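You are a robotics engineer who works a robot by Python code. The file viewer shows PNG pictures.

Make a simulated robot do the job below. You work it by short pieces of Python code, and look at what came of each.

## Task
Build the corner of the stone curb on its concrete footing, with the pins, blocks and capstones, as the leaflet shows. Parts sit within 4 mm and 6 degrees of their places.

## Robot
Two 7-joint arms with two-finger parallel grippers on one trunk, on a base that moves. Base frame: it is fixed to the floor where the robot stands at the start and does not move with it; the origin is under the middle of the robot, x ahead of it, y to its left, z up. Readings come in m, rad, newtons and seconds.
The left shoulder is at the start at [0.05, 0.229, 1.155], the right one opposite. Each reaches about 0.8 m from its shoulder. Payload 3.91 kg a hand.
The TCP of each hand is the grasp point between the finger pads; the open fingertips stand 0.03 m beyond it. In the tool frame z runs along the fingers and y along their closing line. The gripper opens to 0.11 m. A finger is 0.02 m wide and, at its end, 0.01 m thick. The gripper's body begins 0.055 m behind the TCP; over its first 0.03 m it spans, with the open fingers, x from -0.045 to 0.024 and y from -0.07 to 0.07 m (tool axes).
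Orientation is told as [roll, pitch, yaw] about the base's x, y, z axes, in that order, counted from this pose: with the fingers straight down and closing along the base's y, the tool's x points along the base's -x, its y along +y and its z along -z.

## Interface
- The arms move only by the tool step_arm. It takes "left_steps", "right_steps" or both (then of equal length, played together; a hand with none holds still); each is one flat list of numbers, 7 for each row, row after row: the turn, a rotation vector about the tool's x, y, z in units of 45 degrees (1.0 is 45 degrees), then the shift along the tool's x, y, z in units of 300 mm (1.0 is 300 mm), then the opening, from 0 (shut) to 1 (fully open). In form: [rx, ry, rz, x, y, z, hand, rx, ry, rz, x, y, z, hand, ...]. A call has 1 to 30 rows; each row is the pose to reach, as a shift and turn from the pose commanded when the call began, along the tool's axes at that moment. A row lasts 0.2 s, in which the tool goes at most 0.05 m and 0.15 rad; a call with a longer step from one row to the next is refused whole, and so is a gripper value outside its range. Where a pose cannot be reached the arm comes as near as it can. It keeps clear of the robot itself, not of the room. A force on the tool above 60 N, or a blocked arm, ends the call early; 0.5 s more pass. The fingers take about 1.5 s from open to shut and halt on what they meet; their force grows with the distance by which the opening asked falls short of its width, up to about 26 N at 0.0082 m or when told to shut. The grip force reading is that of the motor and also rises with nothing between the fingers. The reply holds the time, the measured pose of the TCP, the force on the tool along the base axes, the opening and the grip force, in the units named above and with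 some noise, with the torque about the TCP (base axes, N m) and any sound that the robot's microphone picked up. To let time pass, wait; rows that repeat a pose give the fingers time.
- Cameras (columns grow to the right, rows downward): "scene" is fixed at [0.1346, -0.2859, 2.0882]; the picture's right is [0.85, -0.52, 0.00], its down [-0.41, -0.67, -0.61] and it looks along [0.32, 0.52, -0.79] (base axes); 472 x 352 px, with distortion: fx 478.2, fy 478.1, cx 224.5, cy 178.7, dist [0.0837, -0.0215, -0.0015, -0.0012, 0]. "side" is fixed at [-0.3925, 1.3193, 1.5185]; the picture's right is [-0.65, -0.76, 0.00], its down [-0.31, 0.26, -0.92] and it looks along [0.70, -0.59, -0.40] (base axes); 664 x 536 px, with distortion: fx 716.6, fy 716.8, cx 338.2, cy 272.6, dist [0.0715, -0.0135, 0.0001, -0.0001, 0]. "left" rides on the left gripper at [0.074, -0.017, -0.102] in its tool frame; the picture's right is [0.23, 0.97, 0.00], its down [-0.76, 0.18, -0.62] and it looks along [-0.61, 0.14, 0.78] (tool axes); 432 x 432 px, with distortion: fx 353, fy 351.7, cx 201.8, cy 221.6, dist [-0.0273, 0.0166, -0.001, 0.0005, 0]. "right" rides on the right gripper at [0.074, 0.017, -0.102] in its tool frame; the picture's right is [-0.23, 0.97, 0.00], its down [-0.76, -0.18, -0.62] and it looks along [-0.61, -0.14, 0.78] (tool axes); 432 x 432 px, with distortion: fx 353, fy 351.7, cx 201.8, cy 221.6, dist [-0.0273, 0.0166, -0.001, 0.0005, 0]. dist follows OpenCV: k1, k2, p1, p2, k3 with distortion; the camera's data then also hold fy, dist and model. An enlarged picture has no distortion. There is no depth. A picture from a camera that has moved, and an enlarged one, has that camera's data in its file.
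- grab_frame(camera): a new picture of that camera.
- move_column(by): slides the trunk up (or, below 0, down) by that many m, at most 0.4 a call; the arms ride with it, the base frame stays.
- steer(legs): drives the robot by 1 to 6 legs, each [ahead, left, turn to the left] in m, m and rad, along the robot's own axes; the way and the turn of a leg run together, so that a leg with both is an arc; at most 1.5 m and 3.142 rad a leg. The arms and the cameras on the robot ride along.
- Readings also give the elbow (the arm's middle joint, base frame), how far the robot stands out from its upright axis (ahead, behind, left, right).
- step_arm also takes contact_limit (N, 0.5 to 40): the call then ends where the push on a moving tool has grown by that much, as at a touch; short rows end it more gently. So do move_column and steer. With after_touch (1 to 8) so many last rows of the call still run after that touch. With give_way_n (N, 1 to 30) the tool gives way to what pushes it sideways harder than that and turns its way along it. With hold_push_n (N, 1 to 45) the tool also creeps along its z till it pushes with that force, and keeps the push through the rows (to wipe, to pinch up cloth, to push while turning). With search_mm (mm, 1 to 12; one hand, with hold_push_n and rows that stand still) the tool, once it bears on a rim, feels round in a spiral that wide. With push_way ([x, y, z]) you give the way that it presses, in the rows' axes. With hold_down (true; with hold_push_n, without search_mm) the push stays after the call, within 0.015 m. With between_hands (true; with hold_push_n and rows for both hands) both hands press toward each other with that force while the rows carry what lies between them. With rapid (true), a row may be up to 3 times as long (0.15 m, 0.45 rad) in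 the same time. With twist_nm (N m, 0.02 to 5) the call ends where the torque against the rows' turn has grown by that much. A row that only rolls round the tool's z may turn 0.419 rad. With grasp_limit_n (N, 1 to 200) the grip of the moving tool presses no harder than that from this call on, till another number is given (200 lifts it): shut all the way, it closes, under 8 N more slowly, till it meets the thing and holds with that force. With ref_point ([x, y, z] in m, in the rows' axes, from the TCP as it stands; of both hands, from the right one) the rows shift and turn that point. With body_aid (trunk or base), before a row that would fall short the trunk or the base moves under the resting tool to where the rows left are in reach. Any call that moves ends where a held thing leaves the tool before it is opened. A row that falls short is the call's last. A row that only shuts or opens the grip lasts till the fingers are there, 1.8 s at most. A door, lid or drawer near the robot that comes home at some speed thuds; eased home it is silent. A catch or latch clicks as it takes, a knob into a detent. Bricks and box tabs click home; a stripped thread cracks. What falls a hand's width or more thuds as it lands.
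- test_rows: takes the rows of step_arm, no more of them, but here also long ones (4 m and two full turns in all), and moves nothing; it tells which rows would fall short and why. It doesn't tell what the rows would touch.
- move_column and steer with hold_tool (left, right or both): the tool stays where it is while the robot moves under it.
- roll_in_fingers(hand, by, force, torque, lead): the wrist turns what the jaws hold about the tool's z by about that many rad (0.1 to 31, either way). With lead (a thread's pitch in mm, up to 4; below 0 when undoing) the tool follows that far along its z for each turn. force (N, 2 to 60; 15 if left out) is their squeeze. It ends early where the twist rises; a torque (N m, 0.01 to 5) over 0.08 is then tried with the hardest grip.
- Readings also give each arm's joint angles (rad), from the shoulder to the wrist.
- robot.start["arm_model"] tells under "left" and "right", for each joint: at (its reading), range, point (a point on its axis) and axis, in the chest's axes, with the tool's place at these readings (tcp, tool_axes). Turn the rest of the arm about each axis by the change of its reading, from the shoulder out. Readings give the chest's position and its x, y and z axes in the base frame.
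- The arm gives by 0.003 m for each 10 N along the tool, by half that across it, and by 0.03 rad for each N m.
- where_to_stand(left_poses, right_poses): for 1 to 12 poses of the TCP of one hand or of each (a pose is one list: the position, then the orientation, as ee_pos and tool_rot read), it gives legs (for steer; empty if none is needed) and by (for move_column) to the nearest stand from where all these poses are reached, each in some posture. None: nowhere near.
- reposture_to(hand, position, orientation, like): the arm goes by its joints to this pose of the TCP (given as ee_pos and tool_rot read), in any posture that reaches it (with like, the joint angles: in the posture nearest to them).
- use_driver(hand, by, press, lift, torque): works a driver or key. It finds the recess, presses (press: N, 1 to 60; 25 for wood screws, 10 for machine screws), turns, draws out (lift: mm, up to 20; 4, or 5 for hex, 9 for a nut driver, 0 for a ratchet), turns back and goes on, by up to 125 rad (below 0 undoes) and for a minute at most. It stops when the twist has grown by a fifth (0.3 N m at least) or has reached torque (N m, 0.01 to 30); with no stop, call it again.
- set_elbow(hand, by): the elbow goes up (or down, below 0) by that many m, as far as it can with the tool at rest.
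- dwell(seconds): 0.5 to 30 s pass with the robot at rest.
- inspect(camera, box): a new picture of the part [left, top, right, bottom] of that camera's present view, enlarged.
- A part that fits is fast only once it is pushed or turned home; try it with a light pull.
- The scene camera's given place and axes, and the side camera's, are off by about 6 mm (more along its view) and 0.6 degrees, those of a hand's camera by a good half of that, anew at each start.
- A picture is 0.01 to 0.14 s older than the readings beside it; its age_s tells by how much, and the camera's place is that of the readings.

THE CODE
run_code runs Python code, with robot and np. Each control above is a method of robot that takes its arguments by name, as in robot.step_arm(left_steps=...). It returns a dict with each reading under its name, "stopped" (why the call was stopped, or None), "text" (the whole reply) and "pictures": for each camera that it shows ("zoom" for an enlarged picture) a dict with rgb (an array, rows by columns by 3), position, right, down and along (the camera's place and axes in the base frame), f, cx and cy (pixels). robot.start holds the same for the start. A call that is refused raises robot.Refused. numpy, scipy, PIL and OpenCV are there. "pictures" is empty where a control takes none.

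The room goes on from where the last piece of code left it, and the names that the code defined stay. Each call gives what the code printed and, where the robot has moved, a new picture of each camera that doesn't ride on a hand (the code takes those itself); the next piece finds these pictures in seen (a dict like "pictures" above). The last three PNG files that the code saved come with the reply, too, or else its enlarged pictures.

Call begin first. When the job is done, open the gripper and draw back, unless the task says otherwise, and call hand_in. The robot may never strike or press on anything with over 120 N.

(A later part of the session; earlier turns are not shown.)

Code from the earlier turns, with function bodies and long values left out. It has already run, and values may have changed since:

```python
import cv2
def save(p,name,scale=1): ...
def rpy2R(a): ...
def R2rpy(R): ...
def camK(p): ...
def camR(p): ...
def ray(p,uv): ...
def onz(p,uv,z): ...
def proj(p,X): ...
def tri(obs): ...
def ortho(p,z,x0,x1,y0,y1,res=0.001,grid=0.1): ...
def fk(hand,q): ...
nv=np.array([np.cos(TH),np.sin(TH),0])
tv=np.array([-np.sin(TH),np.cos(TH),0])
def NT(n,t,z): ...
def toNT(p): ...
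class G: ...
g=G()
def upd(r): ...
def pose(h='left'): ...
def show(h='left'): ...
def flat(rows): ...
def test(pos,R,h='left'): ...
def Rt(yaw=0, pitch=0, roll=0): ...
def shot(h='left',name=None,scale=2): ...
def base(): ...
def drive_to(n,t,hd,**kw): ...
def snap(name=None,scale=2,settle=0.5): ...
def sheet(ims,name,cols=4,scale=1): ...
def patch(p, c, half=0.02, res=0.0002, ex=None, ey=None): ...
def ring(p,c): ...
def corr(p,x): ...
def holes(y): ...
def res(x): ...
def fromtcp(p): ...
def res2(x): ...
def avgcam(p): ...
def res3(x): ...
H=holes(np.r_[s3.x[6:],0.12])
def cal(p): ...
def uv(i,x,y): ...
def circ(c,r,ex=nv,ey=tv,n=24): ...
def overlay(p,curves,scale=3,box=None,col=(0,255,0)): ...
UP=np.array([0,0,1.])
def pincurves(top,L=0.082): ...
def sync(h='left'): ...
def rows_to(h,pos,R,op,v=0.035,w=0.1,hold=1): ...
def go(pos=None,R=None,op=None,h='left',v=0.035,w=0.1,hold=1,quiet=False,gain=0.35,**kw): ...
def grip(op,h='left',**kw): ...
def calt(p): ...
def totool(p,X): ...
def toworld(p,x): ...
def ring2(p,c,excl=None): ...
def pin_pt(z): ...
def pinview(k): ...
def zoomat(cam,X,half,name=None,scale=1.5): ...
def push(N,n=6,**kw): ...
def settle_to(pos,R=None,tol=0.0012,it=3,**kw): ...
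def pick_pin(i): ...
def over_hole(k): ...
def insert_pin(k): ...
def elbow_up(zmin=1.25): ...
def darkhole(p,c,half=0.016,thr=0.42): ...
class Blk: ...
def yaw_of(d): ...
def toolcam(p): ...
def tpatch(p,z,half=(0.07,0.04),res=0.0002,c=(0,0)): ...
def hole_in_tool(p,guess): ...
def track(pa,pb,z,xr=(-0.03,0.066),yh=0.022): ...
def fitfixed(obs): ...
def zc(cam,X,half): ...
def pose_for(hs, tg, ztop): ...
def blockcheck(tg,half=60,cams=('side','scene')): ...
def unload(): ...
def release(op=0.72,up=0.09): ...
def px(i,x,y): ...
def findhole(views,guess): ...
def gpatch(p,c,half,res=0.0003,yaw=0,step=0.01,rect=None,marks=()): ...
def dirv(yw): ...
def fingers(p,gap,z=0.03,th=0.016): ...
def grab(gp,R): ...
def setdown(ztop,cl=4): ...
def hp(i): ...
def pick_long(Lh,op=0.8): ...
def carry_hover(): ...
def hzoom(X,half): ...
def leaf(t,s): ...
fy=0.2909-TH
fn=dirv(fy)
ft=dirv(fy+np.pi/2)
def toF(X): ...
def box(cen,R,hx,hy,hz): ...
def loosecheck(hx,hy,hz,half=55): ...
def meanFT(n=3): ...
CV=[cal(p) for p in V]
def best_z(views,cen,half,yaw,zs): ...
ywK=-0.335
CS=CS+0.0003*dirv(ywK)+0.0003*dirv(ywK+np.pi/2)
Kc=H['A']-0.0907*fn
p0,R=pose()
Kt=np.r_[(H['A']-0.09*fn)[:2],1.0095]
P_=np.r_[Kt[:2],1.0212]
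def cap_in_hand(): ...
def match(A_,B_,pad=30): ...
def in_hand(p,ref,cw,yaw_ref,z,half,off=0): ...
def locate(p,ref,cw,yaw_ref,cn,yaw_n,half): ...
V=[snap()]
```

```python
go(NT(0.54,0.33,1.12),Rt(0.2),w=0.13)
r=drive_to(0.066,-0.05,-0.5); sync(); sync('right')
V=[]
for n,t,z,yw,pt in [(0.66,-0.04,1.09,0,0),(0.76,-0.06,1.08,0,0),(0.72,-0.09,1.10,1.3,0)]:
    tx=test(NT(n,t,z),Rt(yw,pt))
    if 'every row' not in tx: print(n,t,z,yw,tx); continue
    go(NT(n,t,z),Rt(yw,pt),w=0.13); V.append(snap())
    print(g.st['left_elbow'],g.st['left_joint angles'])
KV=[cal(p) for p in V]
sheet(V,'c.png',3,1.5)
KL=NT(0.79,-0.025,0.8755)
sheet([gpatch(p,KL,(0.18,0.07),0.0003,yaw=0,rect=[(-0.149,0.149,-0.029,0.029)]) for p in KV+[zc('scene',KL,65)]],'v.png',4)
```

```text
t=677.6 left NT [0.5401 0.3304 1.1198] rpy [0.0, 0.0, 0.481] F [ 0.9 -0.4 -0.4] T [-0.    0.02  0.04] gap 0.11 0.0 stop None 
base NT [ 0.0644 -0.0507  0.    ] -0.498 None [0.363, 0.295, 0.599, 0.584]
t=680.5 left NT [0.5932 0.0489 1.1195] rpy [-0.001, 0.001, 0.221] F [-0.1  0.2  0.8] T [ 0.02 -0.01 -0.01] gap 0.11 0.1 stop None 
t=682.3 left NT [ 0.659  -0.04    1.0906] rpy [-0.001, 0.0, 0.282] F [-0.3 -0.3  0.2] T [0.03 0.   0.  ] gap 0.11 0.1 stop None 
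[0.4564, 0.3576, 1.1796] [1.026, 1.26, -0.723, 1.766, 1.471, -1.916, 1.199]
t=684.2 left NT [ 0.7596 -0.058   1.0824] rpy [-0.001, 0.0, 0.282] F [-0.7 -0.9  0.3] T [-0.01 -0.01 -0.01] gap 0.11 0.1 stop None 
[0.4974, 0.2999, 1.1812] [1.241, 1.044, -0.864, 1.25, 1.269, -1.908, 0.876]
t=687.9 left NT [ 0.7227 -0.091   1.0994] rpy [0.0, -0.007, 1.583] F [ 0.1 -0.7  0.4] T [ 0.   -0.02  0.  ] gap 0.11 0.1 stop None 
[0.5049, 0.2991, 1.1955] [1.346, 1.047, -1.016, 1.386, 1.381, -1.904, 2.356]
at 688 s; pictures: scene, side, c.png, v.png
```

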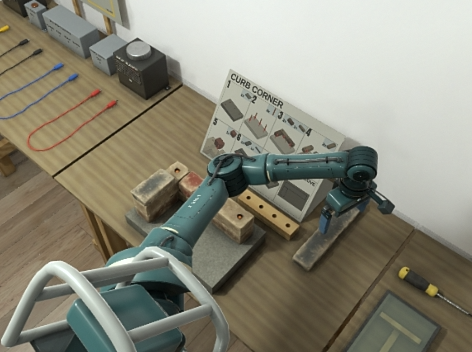

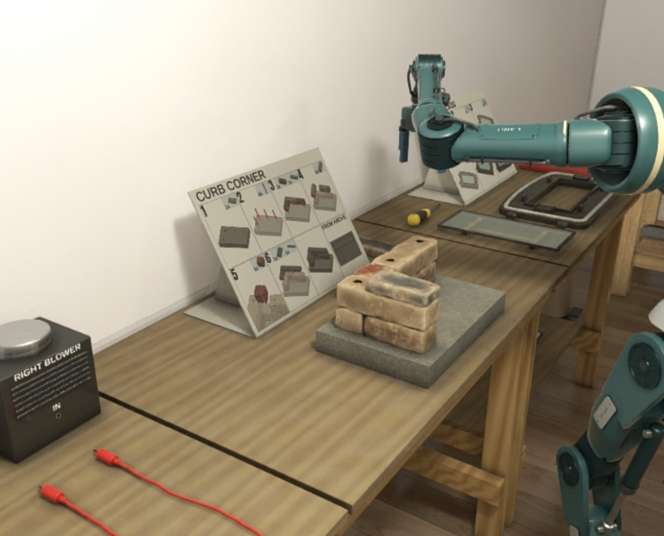

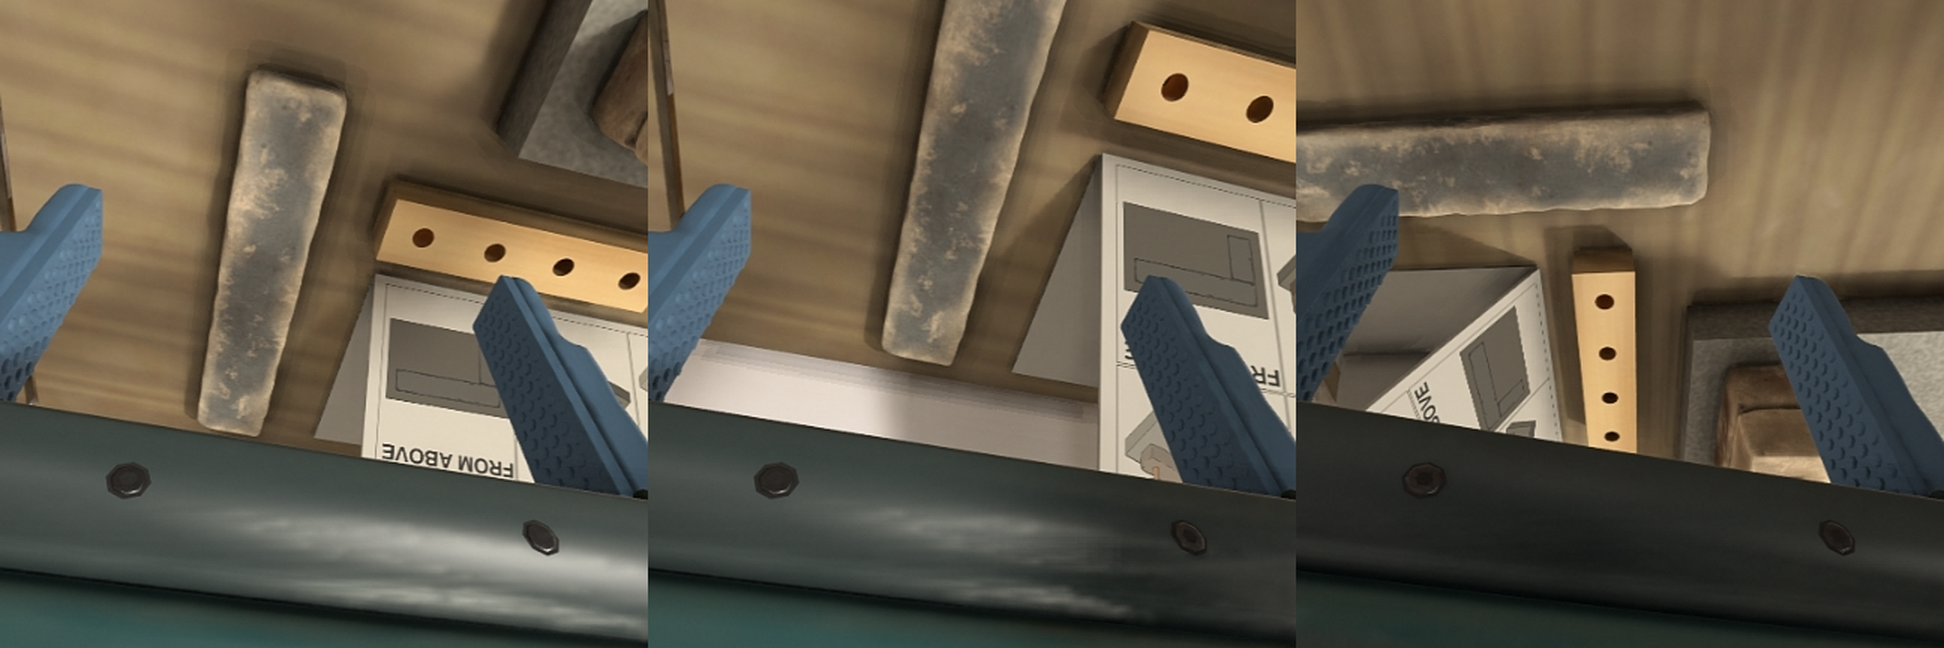

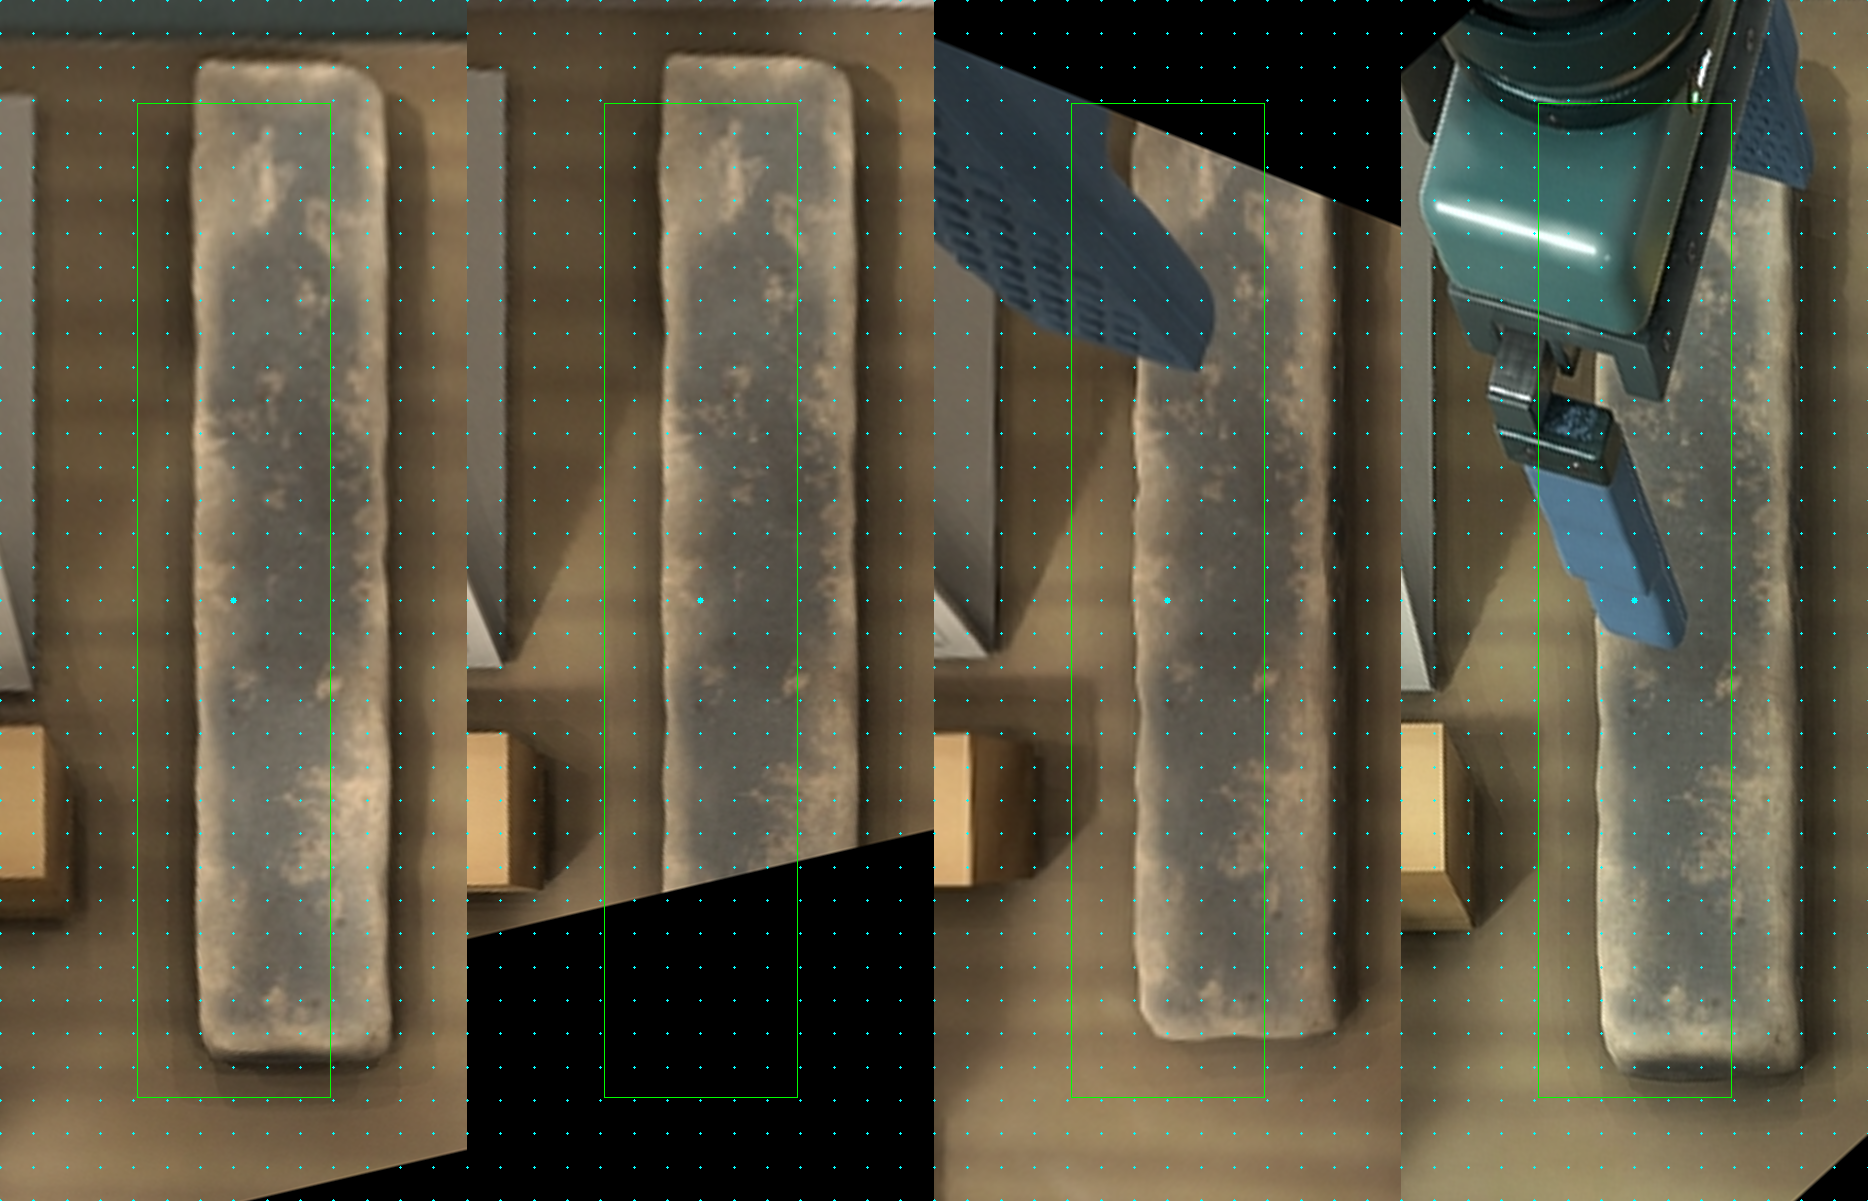

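```python
ywL=0.007; KL=NT(0.8066,-0.0425,0.8755); gp=np.r_[KL[:2],0.887]
go(NT(0.76,-0.06,1.08),Rt(ywL),op=0.68,w=0.13)
elbow_up(1.26)
print(test(gp,Rt(ywL)))
go(gp+0.15*UP,Rt(ywL),v=0.02); k=snap(); KV.append(cal(k))
print(best_z(KV[:2]+KV[3:],KL+0.03*nv,(0.06,0.018),ywL,np.arange(0.870,0.882,0.001)))
go(gp+0.06*UP,Rt(ywL),v=0.008,contact_limit=4); k2=snap()
print(g.st['left_elbow'],g.st['left_joint angles'])
sheet([gpatch(p,KL,(0.165,0.045),0.0003,yaw=ywL,rect=[(-0.149,0.149,-0.029,0.029)]) for p in KV+[cal(k2)]],'v.png',5)
z=zoomat('scene',gp+0.1*UP,60,'z0.png',2)
```

```text
t=691.2 left NT [ 0.7596 -0.0602  1.078 ] rpy [0.001, 0.001, 0.291] F [-0.1 -1.  -0.4] T [-0.02 -0.02  0.02] gap 0.0751 0.1 stop None 
elbow [0.4942, 0.3115, 1.254] [1.805, 1.105, -1.768, 1.237, 1.667, -1.618, 0.92] None
every row is in reach
t=694.5 left NT [ 0.8066 -0.0418  1.0374] rpy [0.0, 0.003, 0.286] F [ 0.  -0.6  0.6] T [ 0.    0.01 -0.03] gap 0.0751 0.1 stop None 
(np.float64(0.872), array([0.81, 0.86, 0.88, 0.86, 0.81, 0.73, 0.65, 0.57, 0.49, 0.44, 0.39, 0.36, 0.34]))
t=699.2 left NT [ 0.807  -0.0436  0.9478] rpy [0.0, 0.003, 0.286] F [-0.5  0.2  0.1] T [-0.06 -0.02  0.02] gap 0.0751 0.1 stop None 
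[0.5098, 0.2808, 1.2039] [1.445, 0.995, -1.714, 0.908, 1.674, -1.335, 0.688]
at 700 s; pictures: scene, side, v.png, z0.png
```

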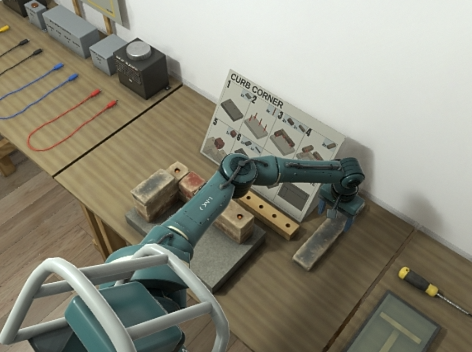

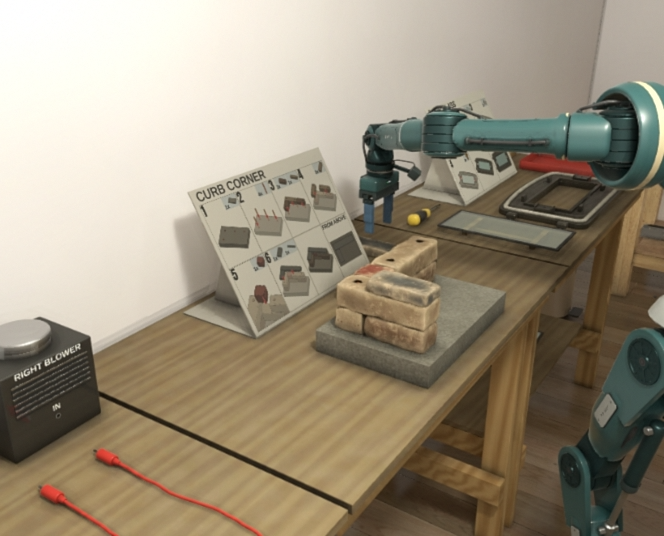

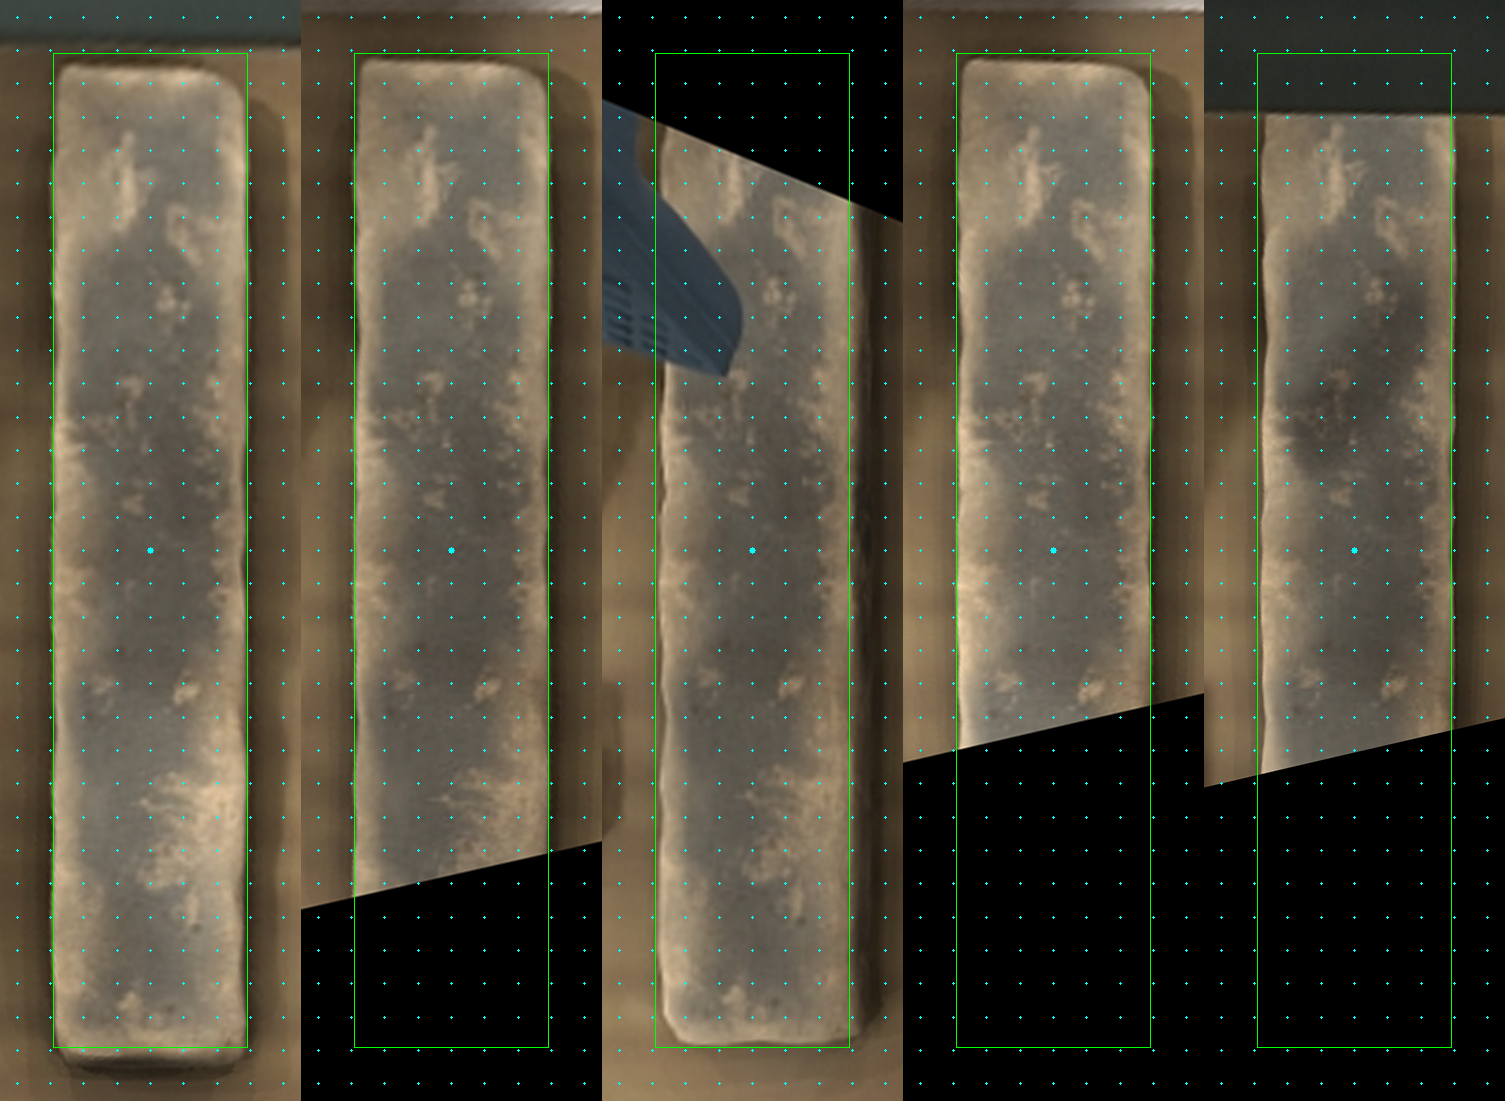

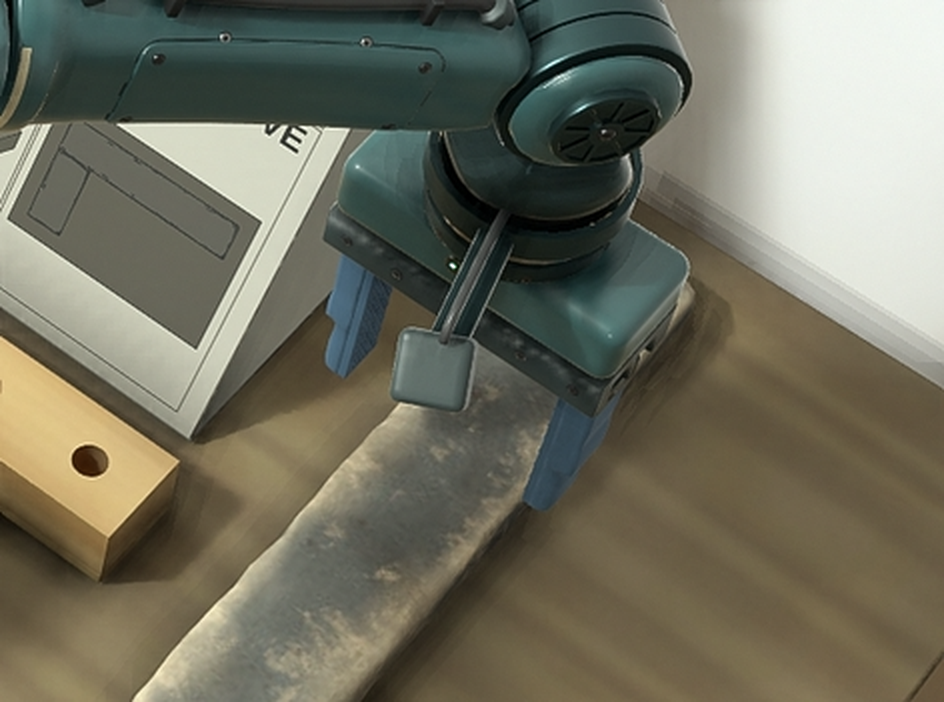

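```python
KL=NT(0.8062,-0.0428,0.8745); gp=np.r_[KL[:2],0.8865]
_,T0=meanFT(6)
a,b,c=grab(gp,Rt(ywL))
ctr=totool(a,KL); print(ctr)
for ref in KV: print(in_hand(c,ref,KL,ywL,ctr[2],(0.042,0.022),0.005))
F1,T1=meanFT(8); print(T0,F1,T1,'com n offset',(T1[1]-T0[1])/-F1[2])
z=zoomat('scene',gp+0.03*UP,70,'z0.png',2)
```

```text
t=706.1 left NT [ 0.8055 -0.0439  0.8861] rpy [0.0, 0.003, 0.286] F [ 0.6 -1.   0. ] T [-0.02 -0.03 -0.01] gap 0.0751 0.0 stop None 
t=707.2 left NT [ 0.807  -0.0418  0.8854] rpy [0.004, -0.004, 0.293] F [0.4 1.  0. ] T [ 0.02  0.02 -0.01] gap 0.0751 0.0 stop None 
t=708.8 left NT [ 0.8072 -0.0426  0.8844] rpy [0.003, -0.004, 0.293] F [-2.4 -2.2  0.1] T [-0.02 -0.05  0.  ] gap 0.0583 26.4 stop None 
t=709.3 left NT [ 0.8072 -0.0426  0.8844] rpy [0.003, -0.004, 0.293] F [-2.5 -1.5  0.5] T [ 0.05 -0.05  0.05] gap 0.0583 25.9 stop None 
t=712.0 left NT [ 0.8081 -0.0432  0.9041] rpy [0.004, -0.003, 0.291] F [  0.1  -0.  -10.1] T [-0.01 -0.01 -0.03] gap 0.0583 26.1 stop None 
t=713.0 left NT [ 0.8084 -0.0428  0.9042] rpy [0.004, -0.003, 0.294] F [-0.3  0.4 -8.8] T [-0.   -0.04 -0.05] gap 0.0583 25.8 stop None 
[0.12, 0.1, -9.02]
[ 0.0008 -0.001   0.0108]
(0.86, array([-0.0016, -0.0004,  0.0108]), np.float32(0.003203881))
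(0.89, array([-0.0006, -0.0004,  0.0108]), np.float32(0.002510761))
(0.88, array([0.0002, 0.0003, 0.0108]), np.float32(0.000833675))
(0.91, array([-0.001 ,  0.    ,  0.0108]), np.float32(0.0032432126))
[-0.0018  0.0057 -0.0033] [-0.0864  0.0564 -8.99  ] [-0.004  -0.0093  0.01  ] com n offset -0.0016668604726465636
at 717 s; pictures: scene, side, v.png, z0.png
```

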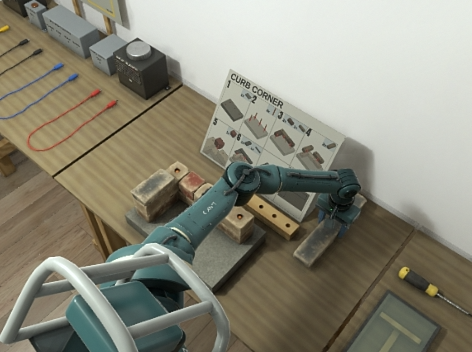

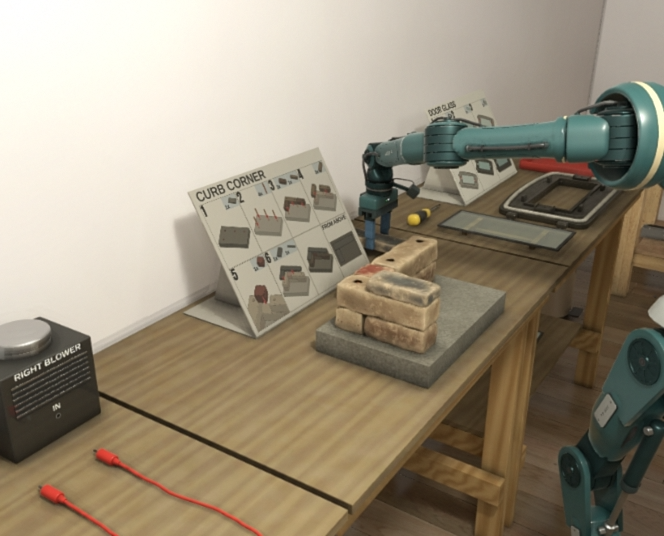

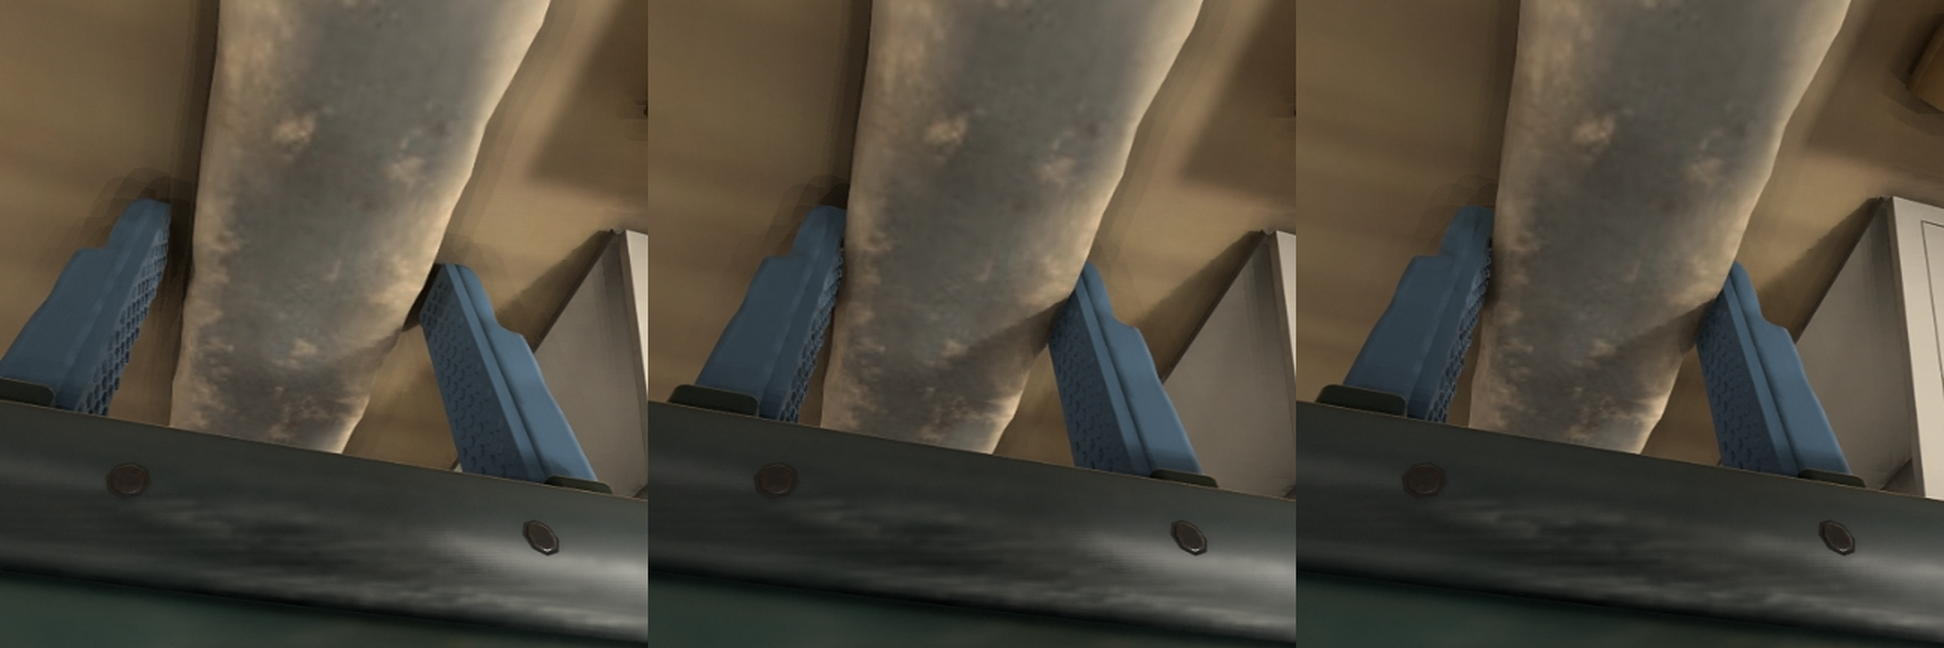

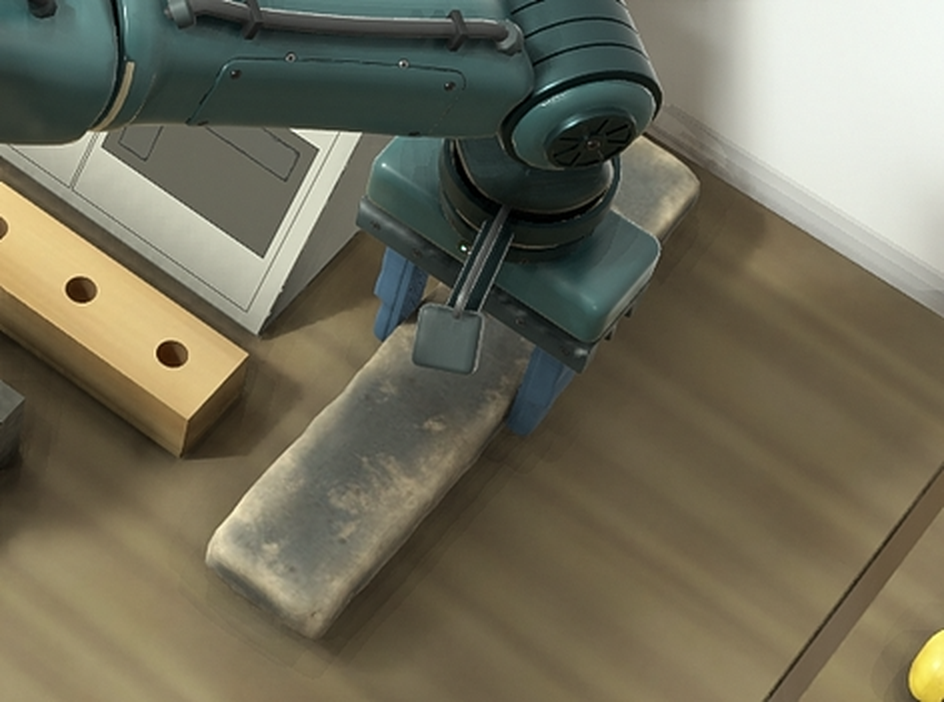

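```python
g.hs=[np.array([-0.0004,0.0,0.0108]),np.array([-0.1204,0.0,0.0108])]
g.tg=[H['B']+0.0006*fn,H['A']+0.0006*fn]
go(NT(0.79,-0.05,0.97),v=0.012)
go(NT(0.62,-0.03,1.085),v=0.018)
P_,R_,yw=pose_for(g.hs,g.tg,1.074)
tx=test(NT(0.60,0.08,1.085),R_); print(tx); assert 'every' in tx
go(NT(0.60,0.08,1.085),R_,v=0.018,w=0.06)
tx=test(P_,R_); print(toNT(P_),yw,tx); assert 'every' in tx
go(P_,R_,v=0.018)
print(g.st['left_elbow'],g.st['left_joint angles'])
P_,R_,yw=pose_for(g.hs,g.tg,1.042)
go(P_,R_,v=0.008,contact_limit=4); settle_to(P_,R_,it=2,tol=0.001)
p=loosecheck(0.149,0.029,0.024,80)
print(in_hand(p,KV[3],KL,ywL,0.0108,(0.042,0.022),0.005))
```

```text
t=719.0 left NT [ 0.7911 -0.0481  0.9698] rpy [0.006, -0.003, 0.294] F [-0.4  1.1 -9. ] T [ 0.02  0.03 -0.02] gap 0.0583 26.2 stop None 
t=722.1 left NT [ 0.6201 -0.0297  1.0845] rpy [0.004, -0.003, 0.294] F [-0.4  0.5 -8.7] T [-0.03 -0.03 -0.01] gap 0.0583 25.8 stop None 
every row is in reach
t=728.4 left NT [0.5996 0.0813 1.0851] rpy [-0.001, 0.005, 1.854] F [ 0.2  1.2 -8.5] T [ 0.01  0.01 -0.04] gap 0.0583 26.0 stop None 
[0.6045 0.2575 1.0848] 1.5786911700710506 every row is in reach
t=731.4 left NT [0.6047 0.2596 1.0845] rpy [-0.003, -0.004, 1.86] F [-0.2  0.3 -9.5] T [0.02 0.02 0.  ] gap 0.0583 26.3 stop None 
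[0.2131, 0.4586, 1.2216] [1.6, 2.183, -1.419, 1.902, 1.607, -1.742, 2.079]
t=733.3 left NT [0.6054 0.2583 1.0522] rpy [-0.003, -0.004, 1.86] F [  0.1   0.1 -10. ] T [ 0.01  0.03 -0.02] gap 0.0583 26.1 stop None 
t=734.2 left NT [0.6024 0.2568 1.0529] rpy [-0.003, -0.004, 1.86] F [ 0.8  0.5 -8.8] T [-0.01 -0.01 -0.04] gap 0.0583 26.0 stop None 
centre [0.6023 0.2573 1.0421] err mm [-2.1601 -0.6265] yaw err -0.0016911700710502409
(0.95, array([-0.001 ,  0.0001,  0.0108]), np.float32(0.0027909563))
at 735 s; pictures: scene, side, z0.png, z1.png, c.png
```

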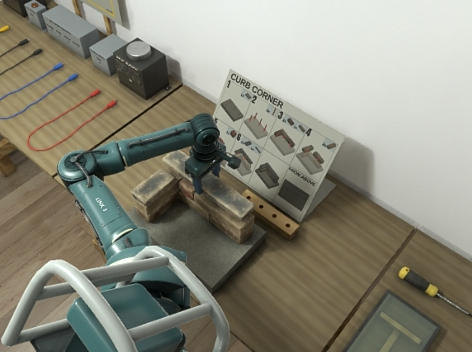

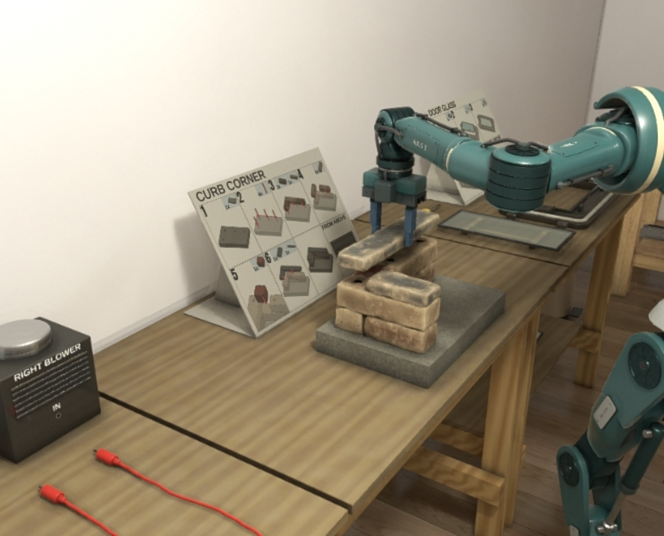

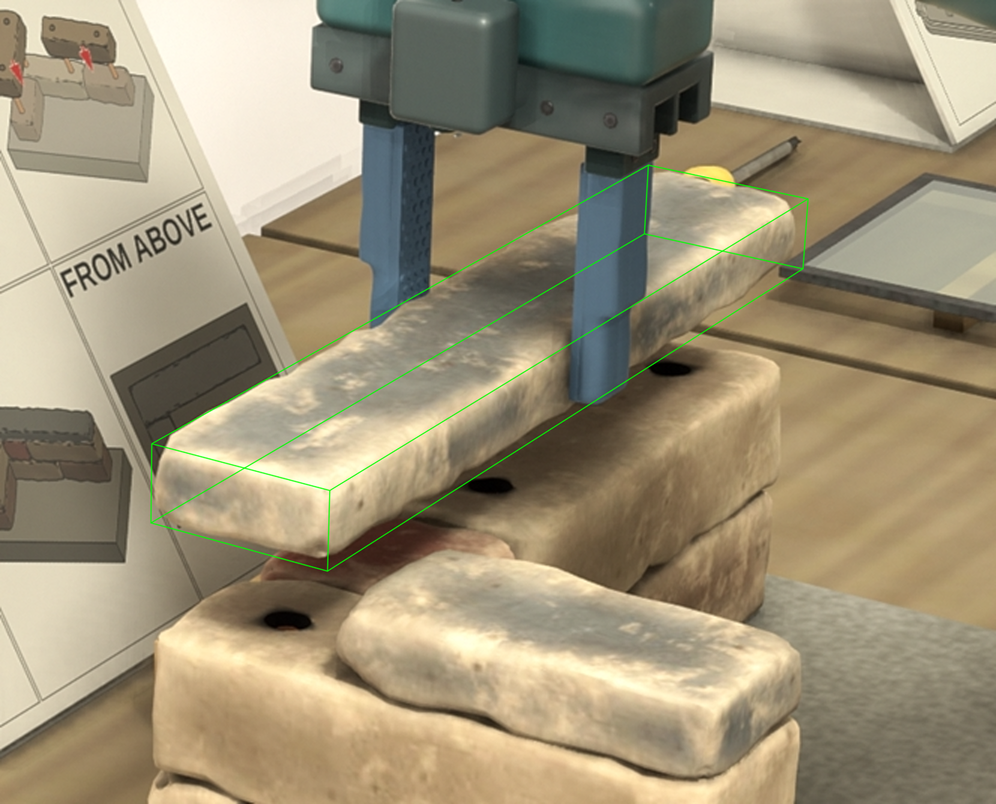

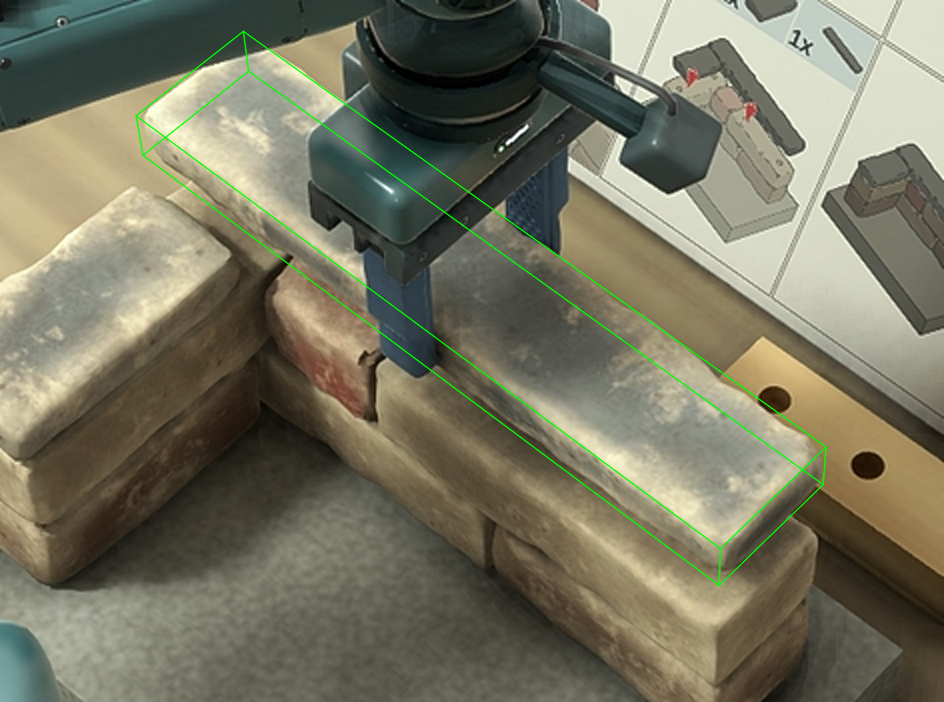

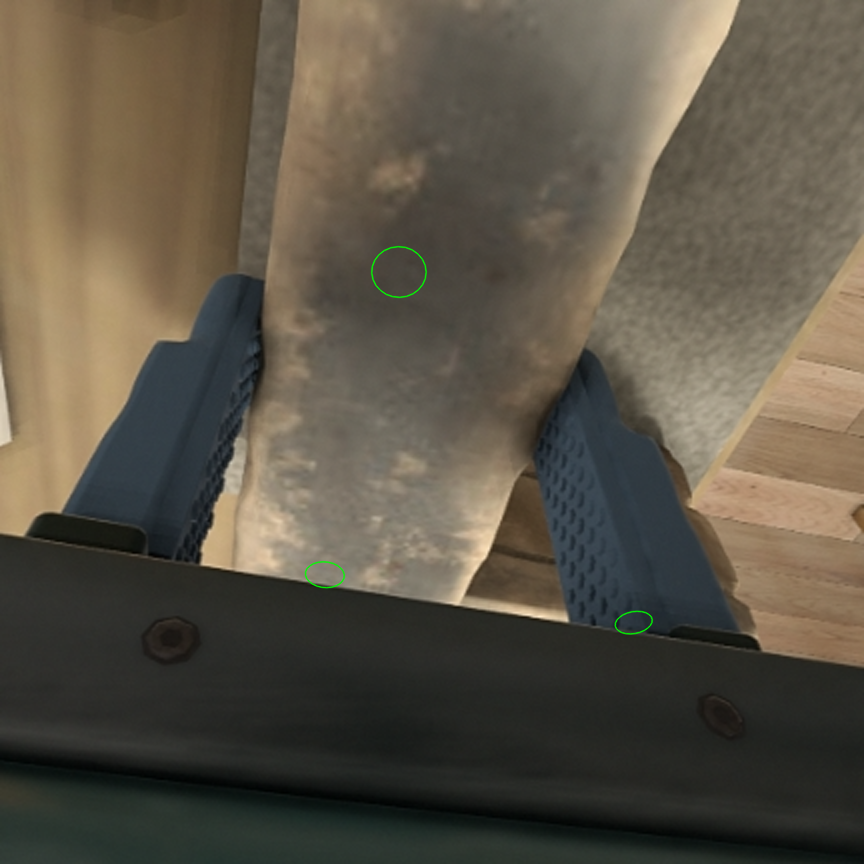

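```python
go(g.cmd['left'][0]+0.002*nv+0.0003*tv,gain=0)
go(g.cmd['left'][0]-0.027*UP,v=0.002,contact_limit=3,gain=0)
p=loosecheck(0.149,0.029,0.024,80)
```

```text
t=735.3 left NT [0.607  0.2579 1.0525] rpy [-0.003, -0.004, 1.858] F [-0.5 -0.6 -8.9] T [0.01 0.01 0.03] gap 0.0583 26.1 stop None 
t=738.9 left NT [0.6051 0.2572 1.0249] rpy [-0.003, -0.004, 1.86] F [ 1.1  0.5 -8.6] T [ 0.01 -0.03  0.02] gap 0.0583 25.8 stop None 
centre [0.605  0.2576 1.0141] err mm [ 0.5476 -0.2683] yaw err -0.0016911700710502409
at 739 s; pictures: scene, side, z0.png, z1.png, c.png
```

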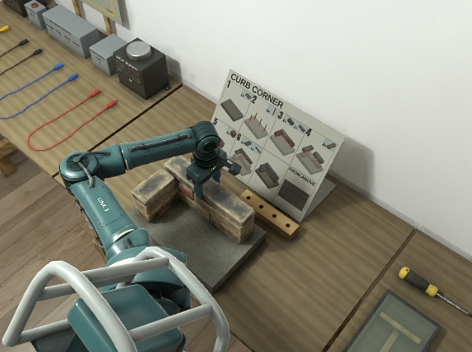

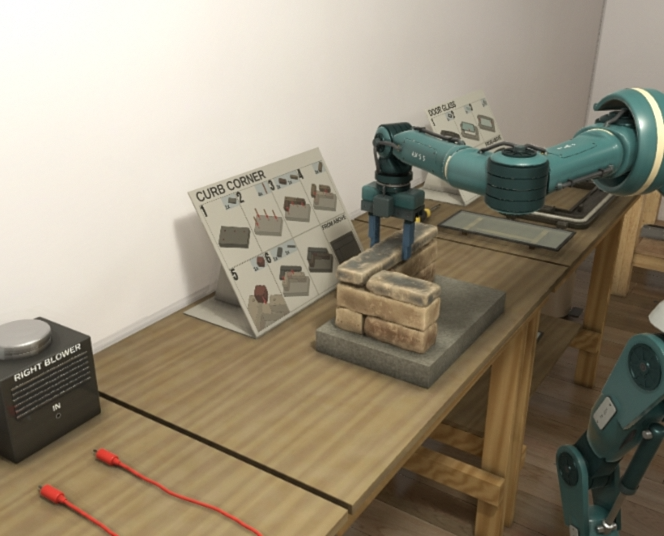

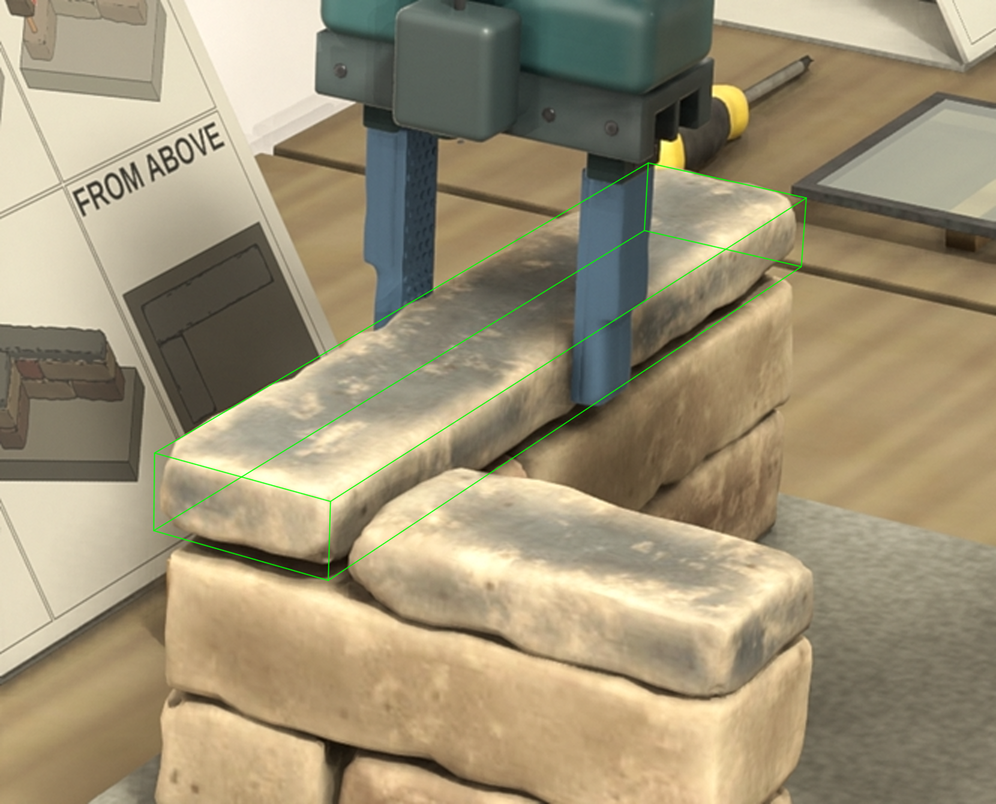

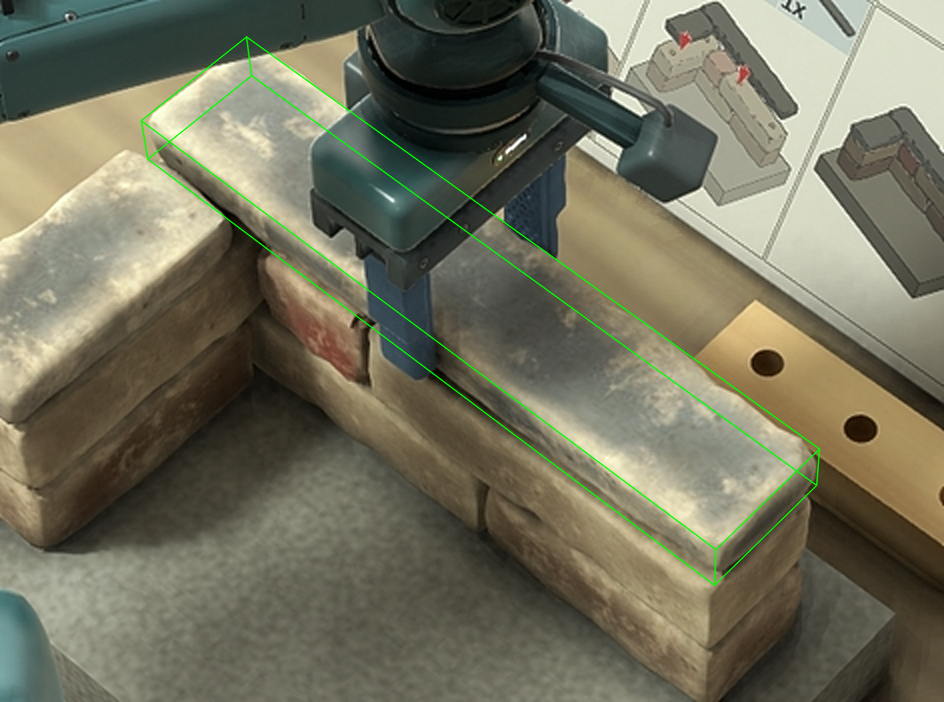

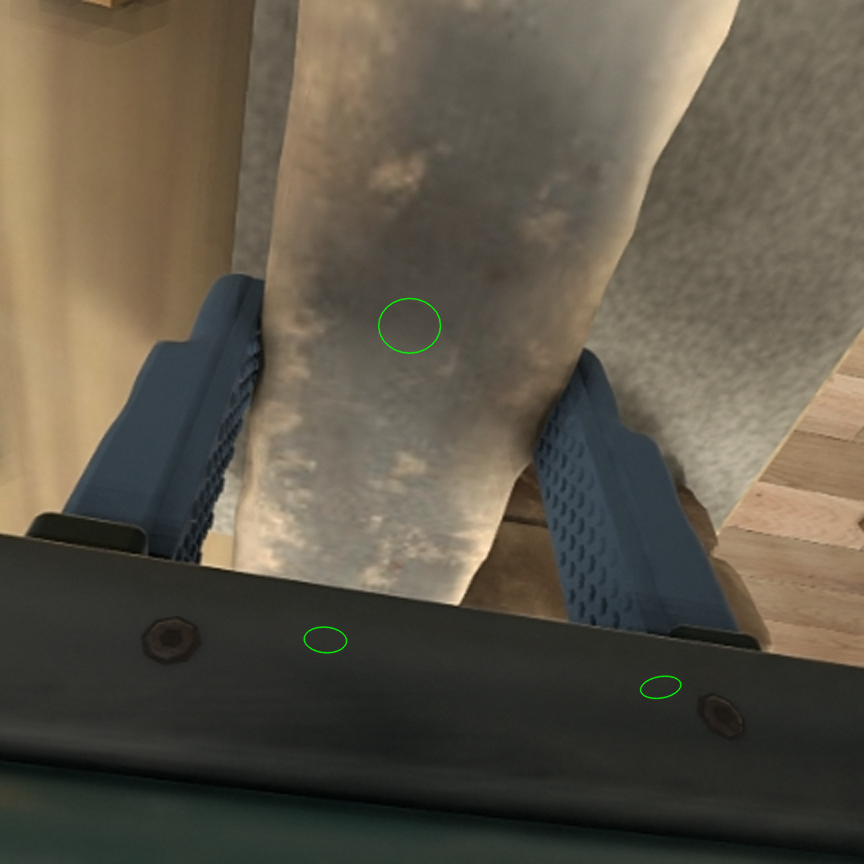

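```python
go(g.cmd['left'][0]-0.0012*nv,gain=0)
go(g.cmd['left'][0]-0.012*UP,v=0.001,contact_limit=5,gain=0)
p0,R=pose(); print(toNT(p0+R@g.hs[0]),toNT(H['B']))
assert (p0+R@g.hs[0])[2]<1.0135
unload(); release(0.72,0.10); grip(1.0)
V=[snap()]
go(NT(0.60,0.34,1.13),Rt(1.578)); V.append(snap())
go(NT(0.55,0.33,1.13),Rt(0),w=0.13); V.append(snap())
go(NT(0.55,0.18,1.13),Rt(0),w=0.13); V.append(snap())
go(NT(0.60,0.20,1.13),Rt(-1.56),w=0.13); V.append(snap())
FIN=[cal(p) for p in V]
Lt=np.r_[H['B'][:2],1.009]
sheet([gpatch(p,Lt,(0.048,0.17),0.00025,yaw=fy,rect=[(-0.029,0.029,-0.149,0.149),(-0.149,-0.031,0.091,0.149)]) for p in FIN],'v.png',1)
```

```text
t=739.9 left NT [0.6042 0.2568 1.0252] rpy [-0.003, -0.004, 1.86] F [-0.1  0.3 -8.7] T [-0.   -0.01 -0.02] gap 0.0583 26.3 stop None 
  resync [0.001  0.0008 0.0048] [ 0.0017  0.0047 -0.0027]
t=742.8 left NT [0.6056 0.259  1.0192] rpy [0.004, -0.003, 1.859] F [ 0.2 -0.4 -8.1] T [ 0.    0.04 -0.02] gap 0.0583 26.3 stop stopped in row 12 (left hand): the force on the tool changed by as much as was asked; the commanded pose now lies on the row's line, as far along as the tool got 
[0.6056 0.2594 1.0084] [0.6039 0.2579 0.8968]
fz -8.43 1.0201
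fz -0.37 1.02
t=746.5 left NT [0.6037 0.2588 1.0204] rpy [0.004, -0.003, 1.859] F [0.  0.  0.1] T [-0.03  0.01  0.02] gap 0.0793 0.1 stop None 
t=751.2 left NT [0.6046 0.2573 1.1173] rpy [-0.002, 0.005, 1.86] F [ 0.1  0.3 -0.5] T [ 0.   -0.03  0.01] gap 0.0793 0.0 stop None 
t=752.1 left NT [0.6034 0.2569 1.1173] rpy [-0.002, 0.005, 1.86] F [ 0.2 -0.5  0. ] T [0.02 0.03 0.01] gap 0.1101 0.1 stop None 
t=753.9 left NT [0.5995 0.3392 1.1288] rpy [-0.002, 0.005, 1.86] F [-0.2  0.3  0.4] T [ 0.    0.   -0.01] gap 0.1101 0.0 stop None 
t=757.7 left NT [0.5495 0.3314 1.1289] rpy [-0.002, 0.0, 0.285] F [-0.7 -0.6  0.4] T [ 0.02 -0.02 -0.04] gap 0.1101 0.2 stop None 
t=760.1 left NT [0.5506 0.1808 1.1285] rpy [0.0, -0.002, 0.286] F [-0.2  0.9  0.6] T [-0.03 -0.01 -0.01] gap 0.1101 0.1 stop None 
t=764.0 left NT [0.6008 0.1992 1.1302] rpy [0.002, 0.002, -1.279] F [ 0.4 -0.6  0.1] T [ 0.01  0.04 -0.01] gap 0.1101 0.1 stop None
at 765 s; pictures: scene, side, v.png
```

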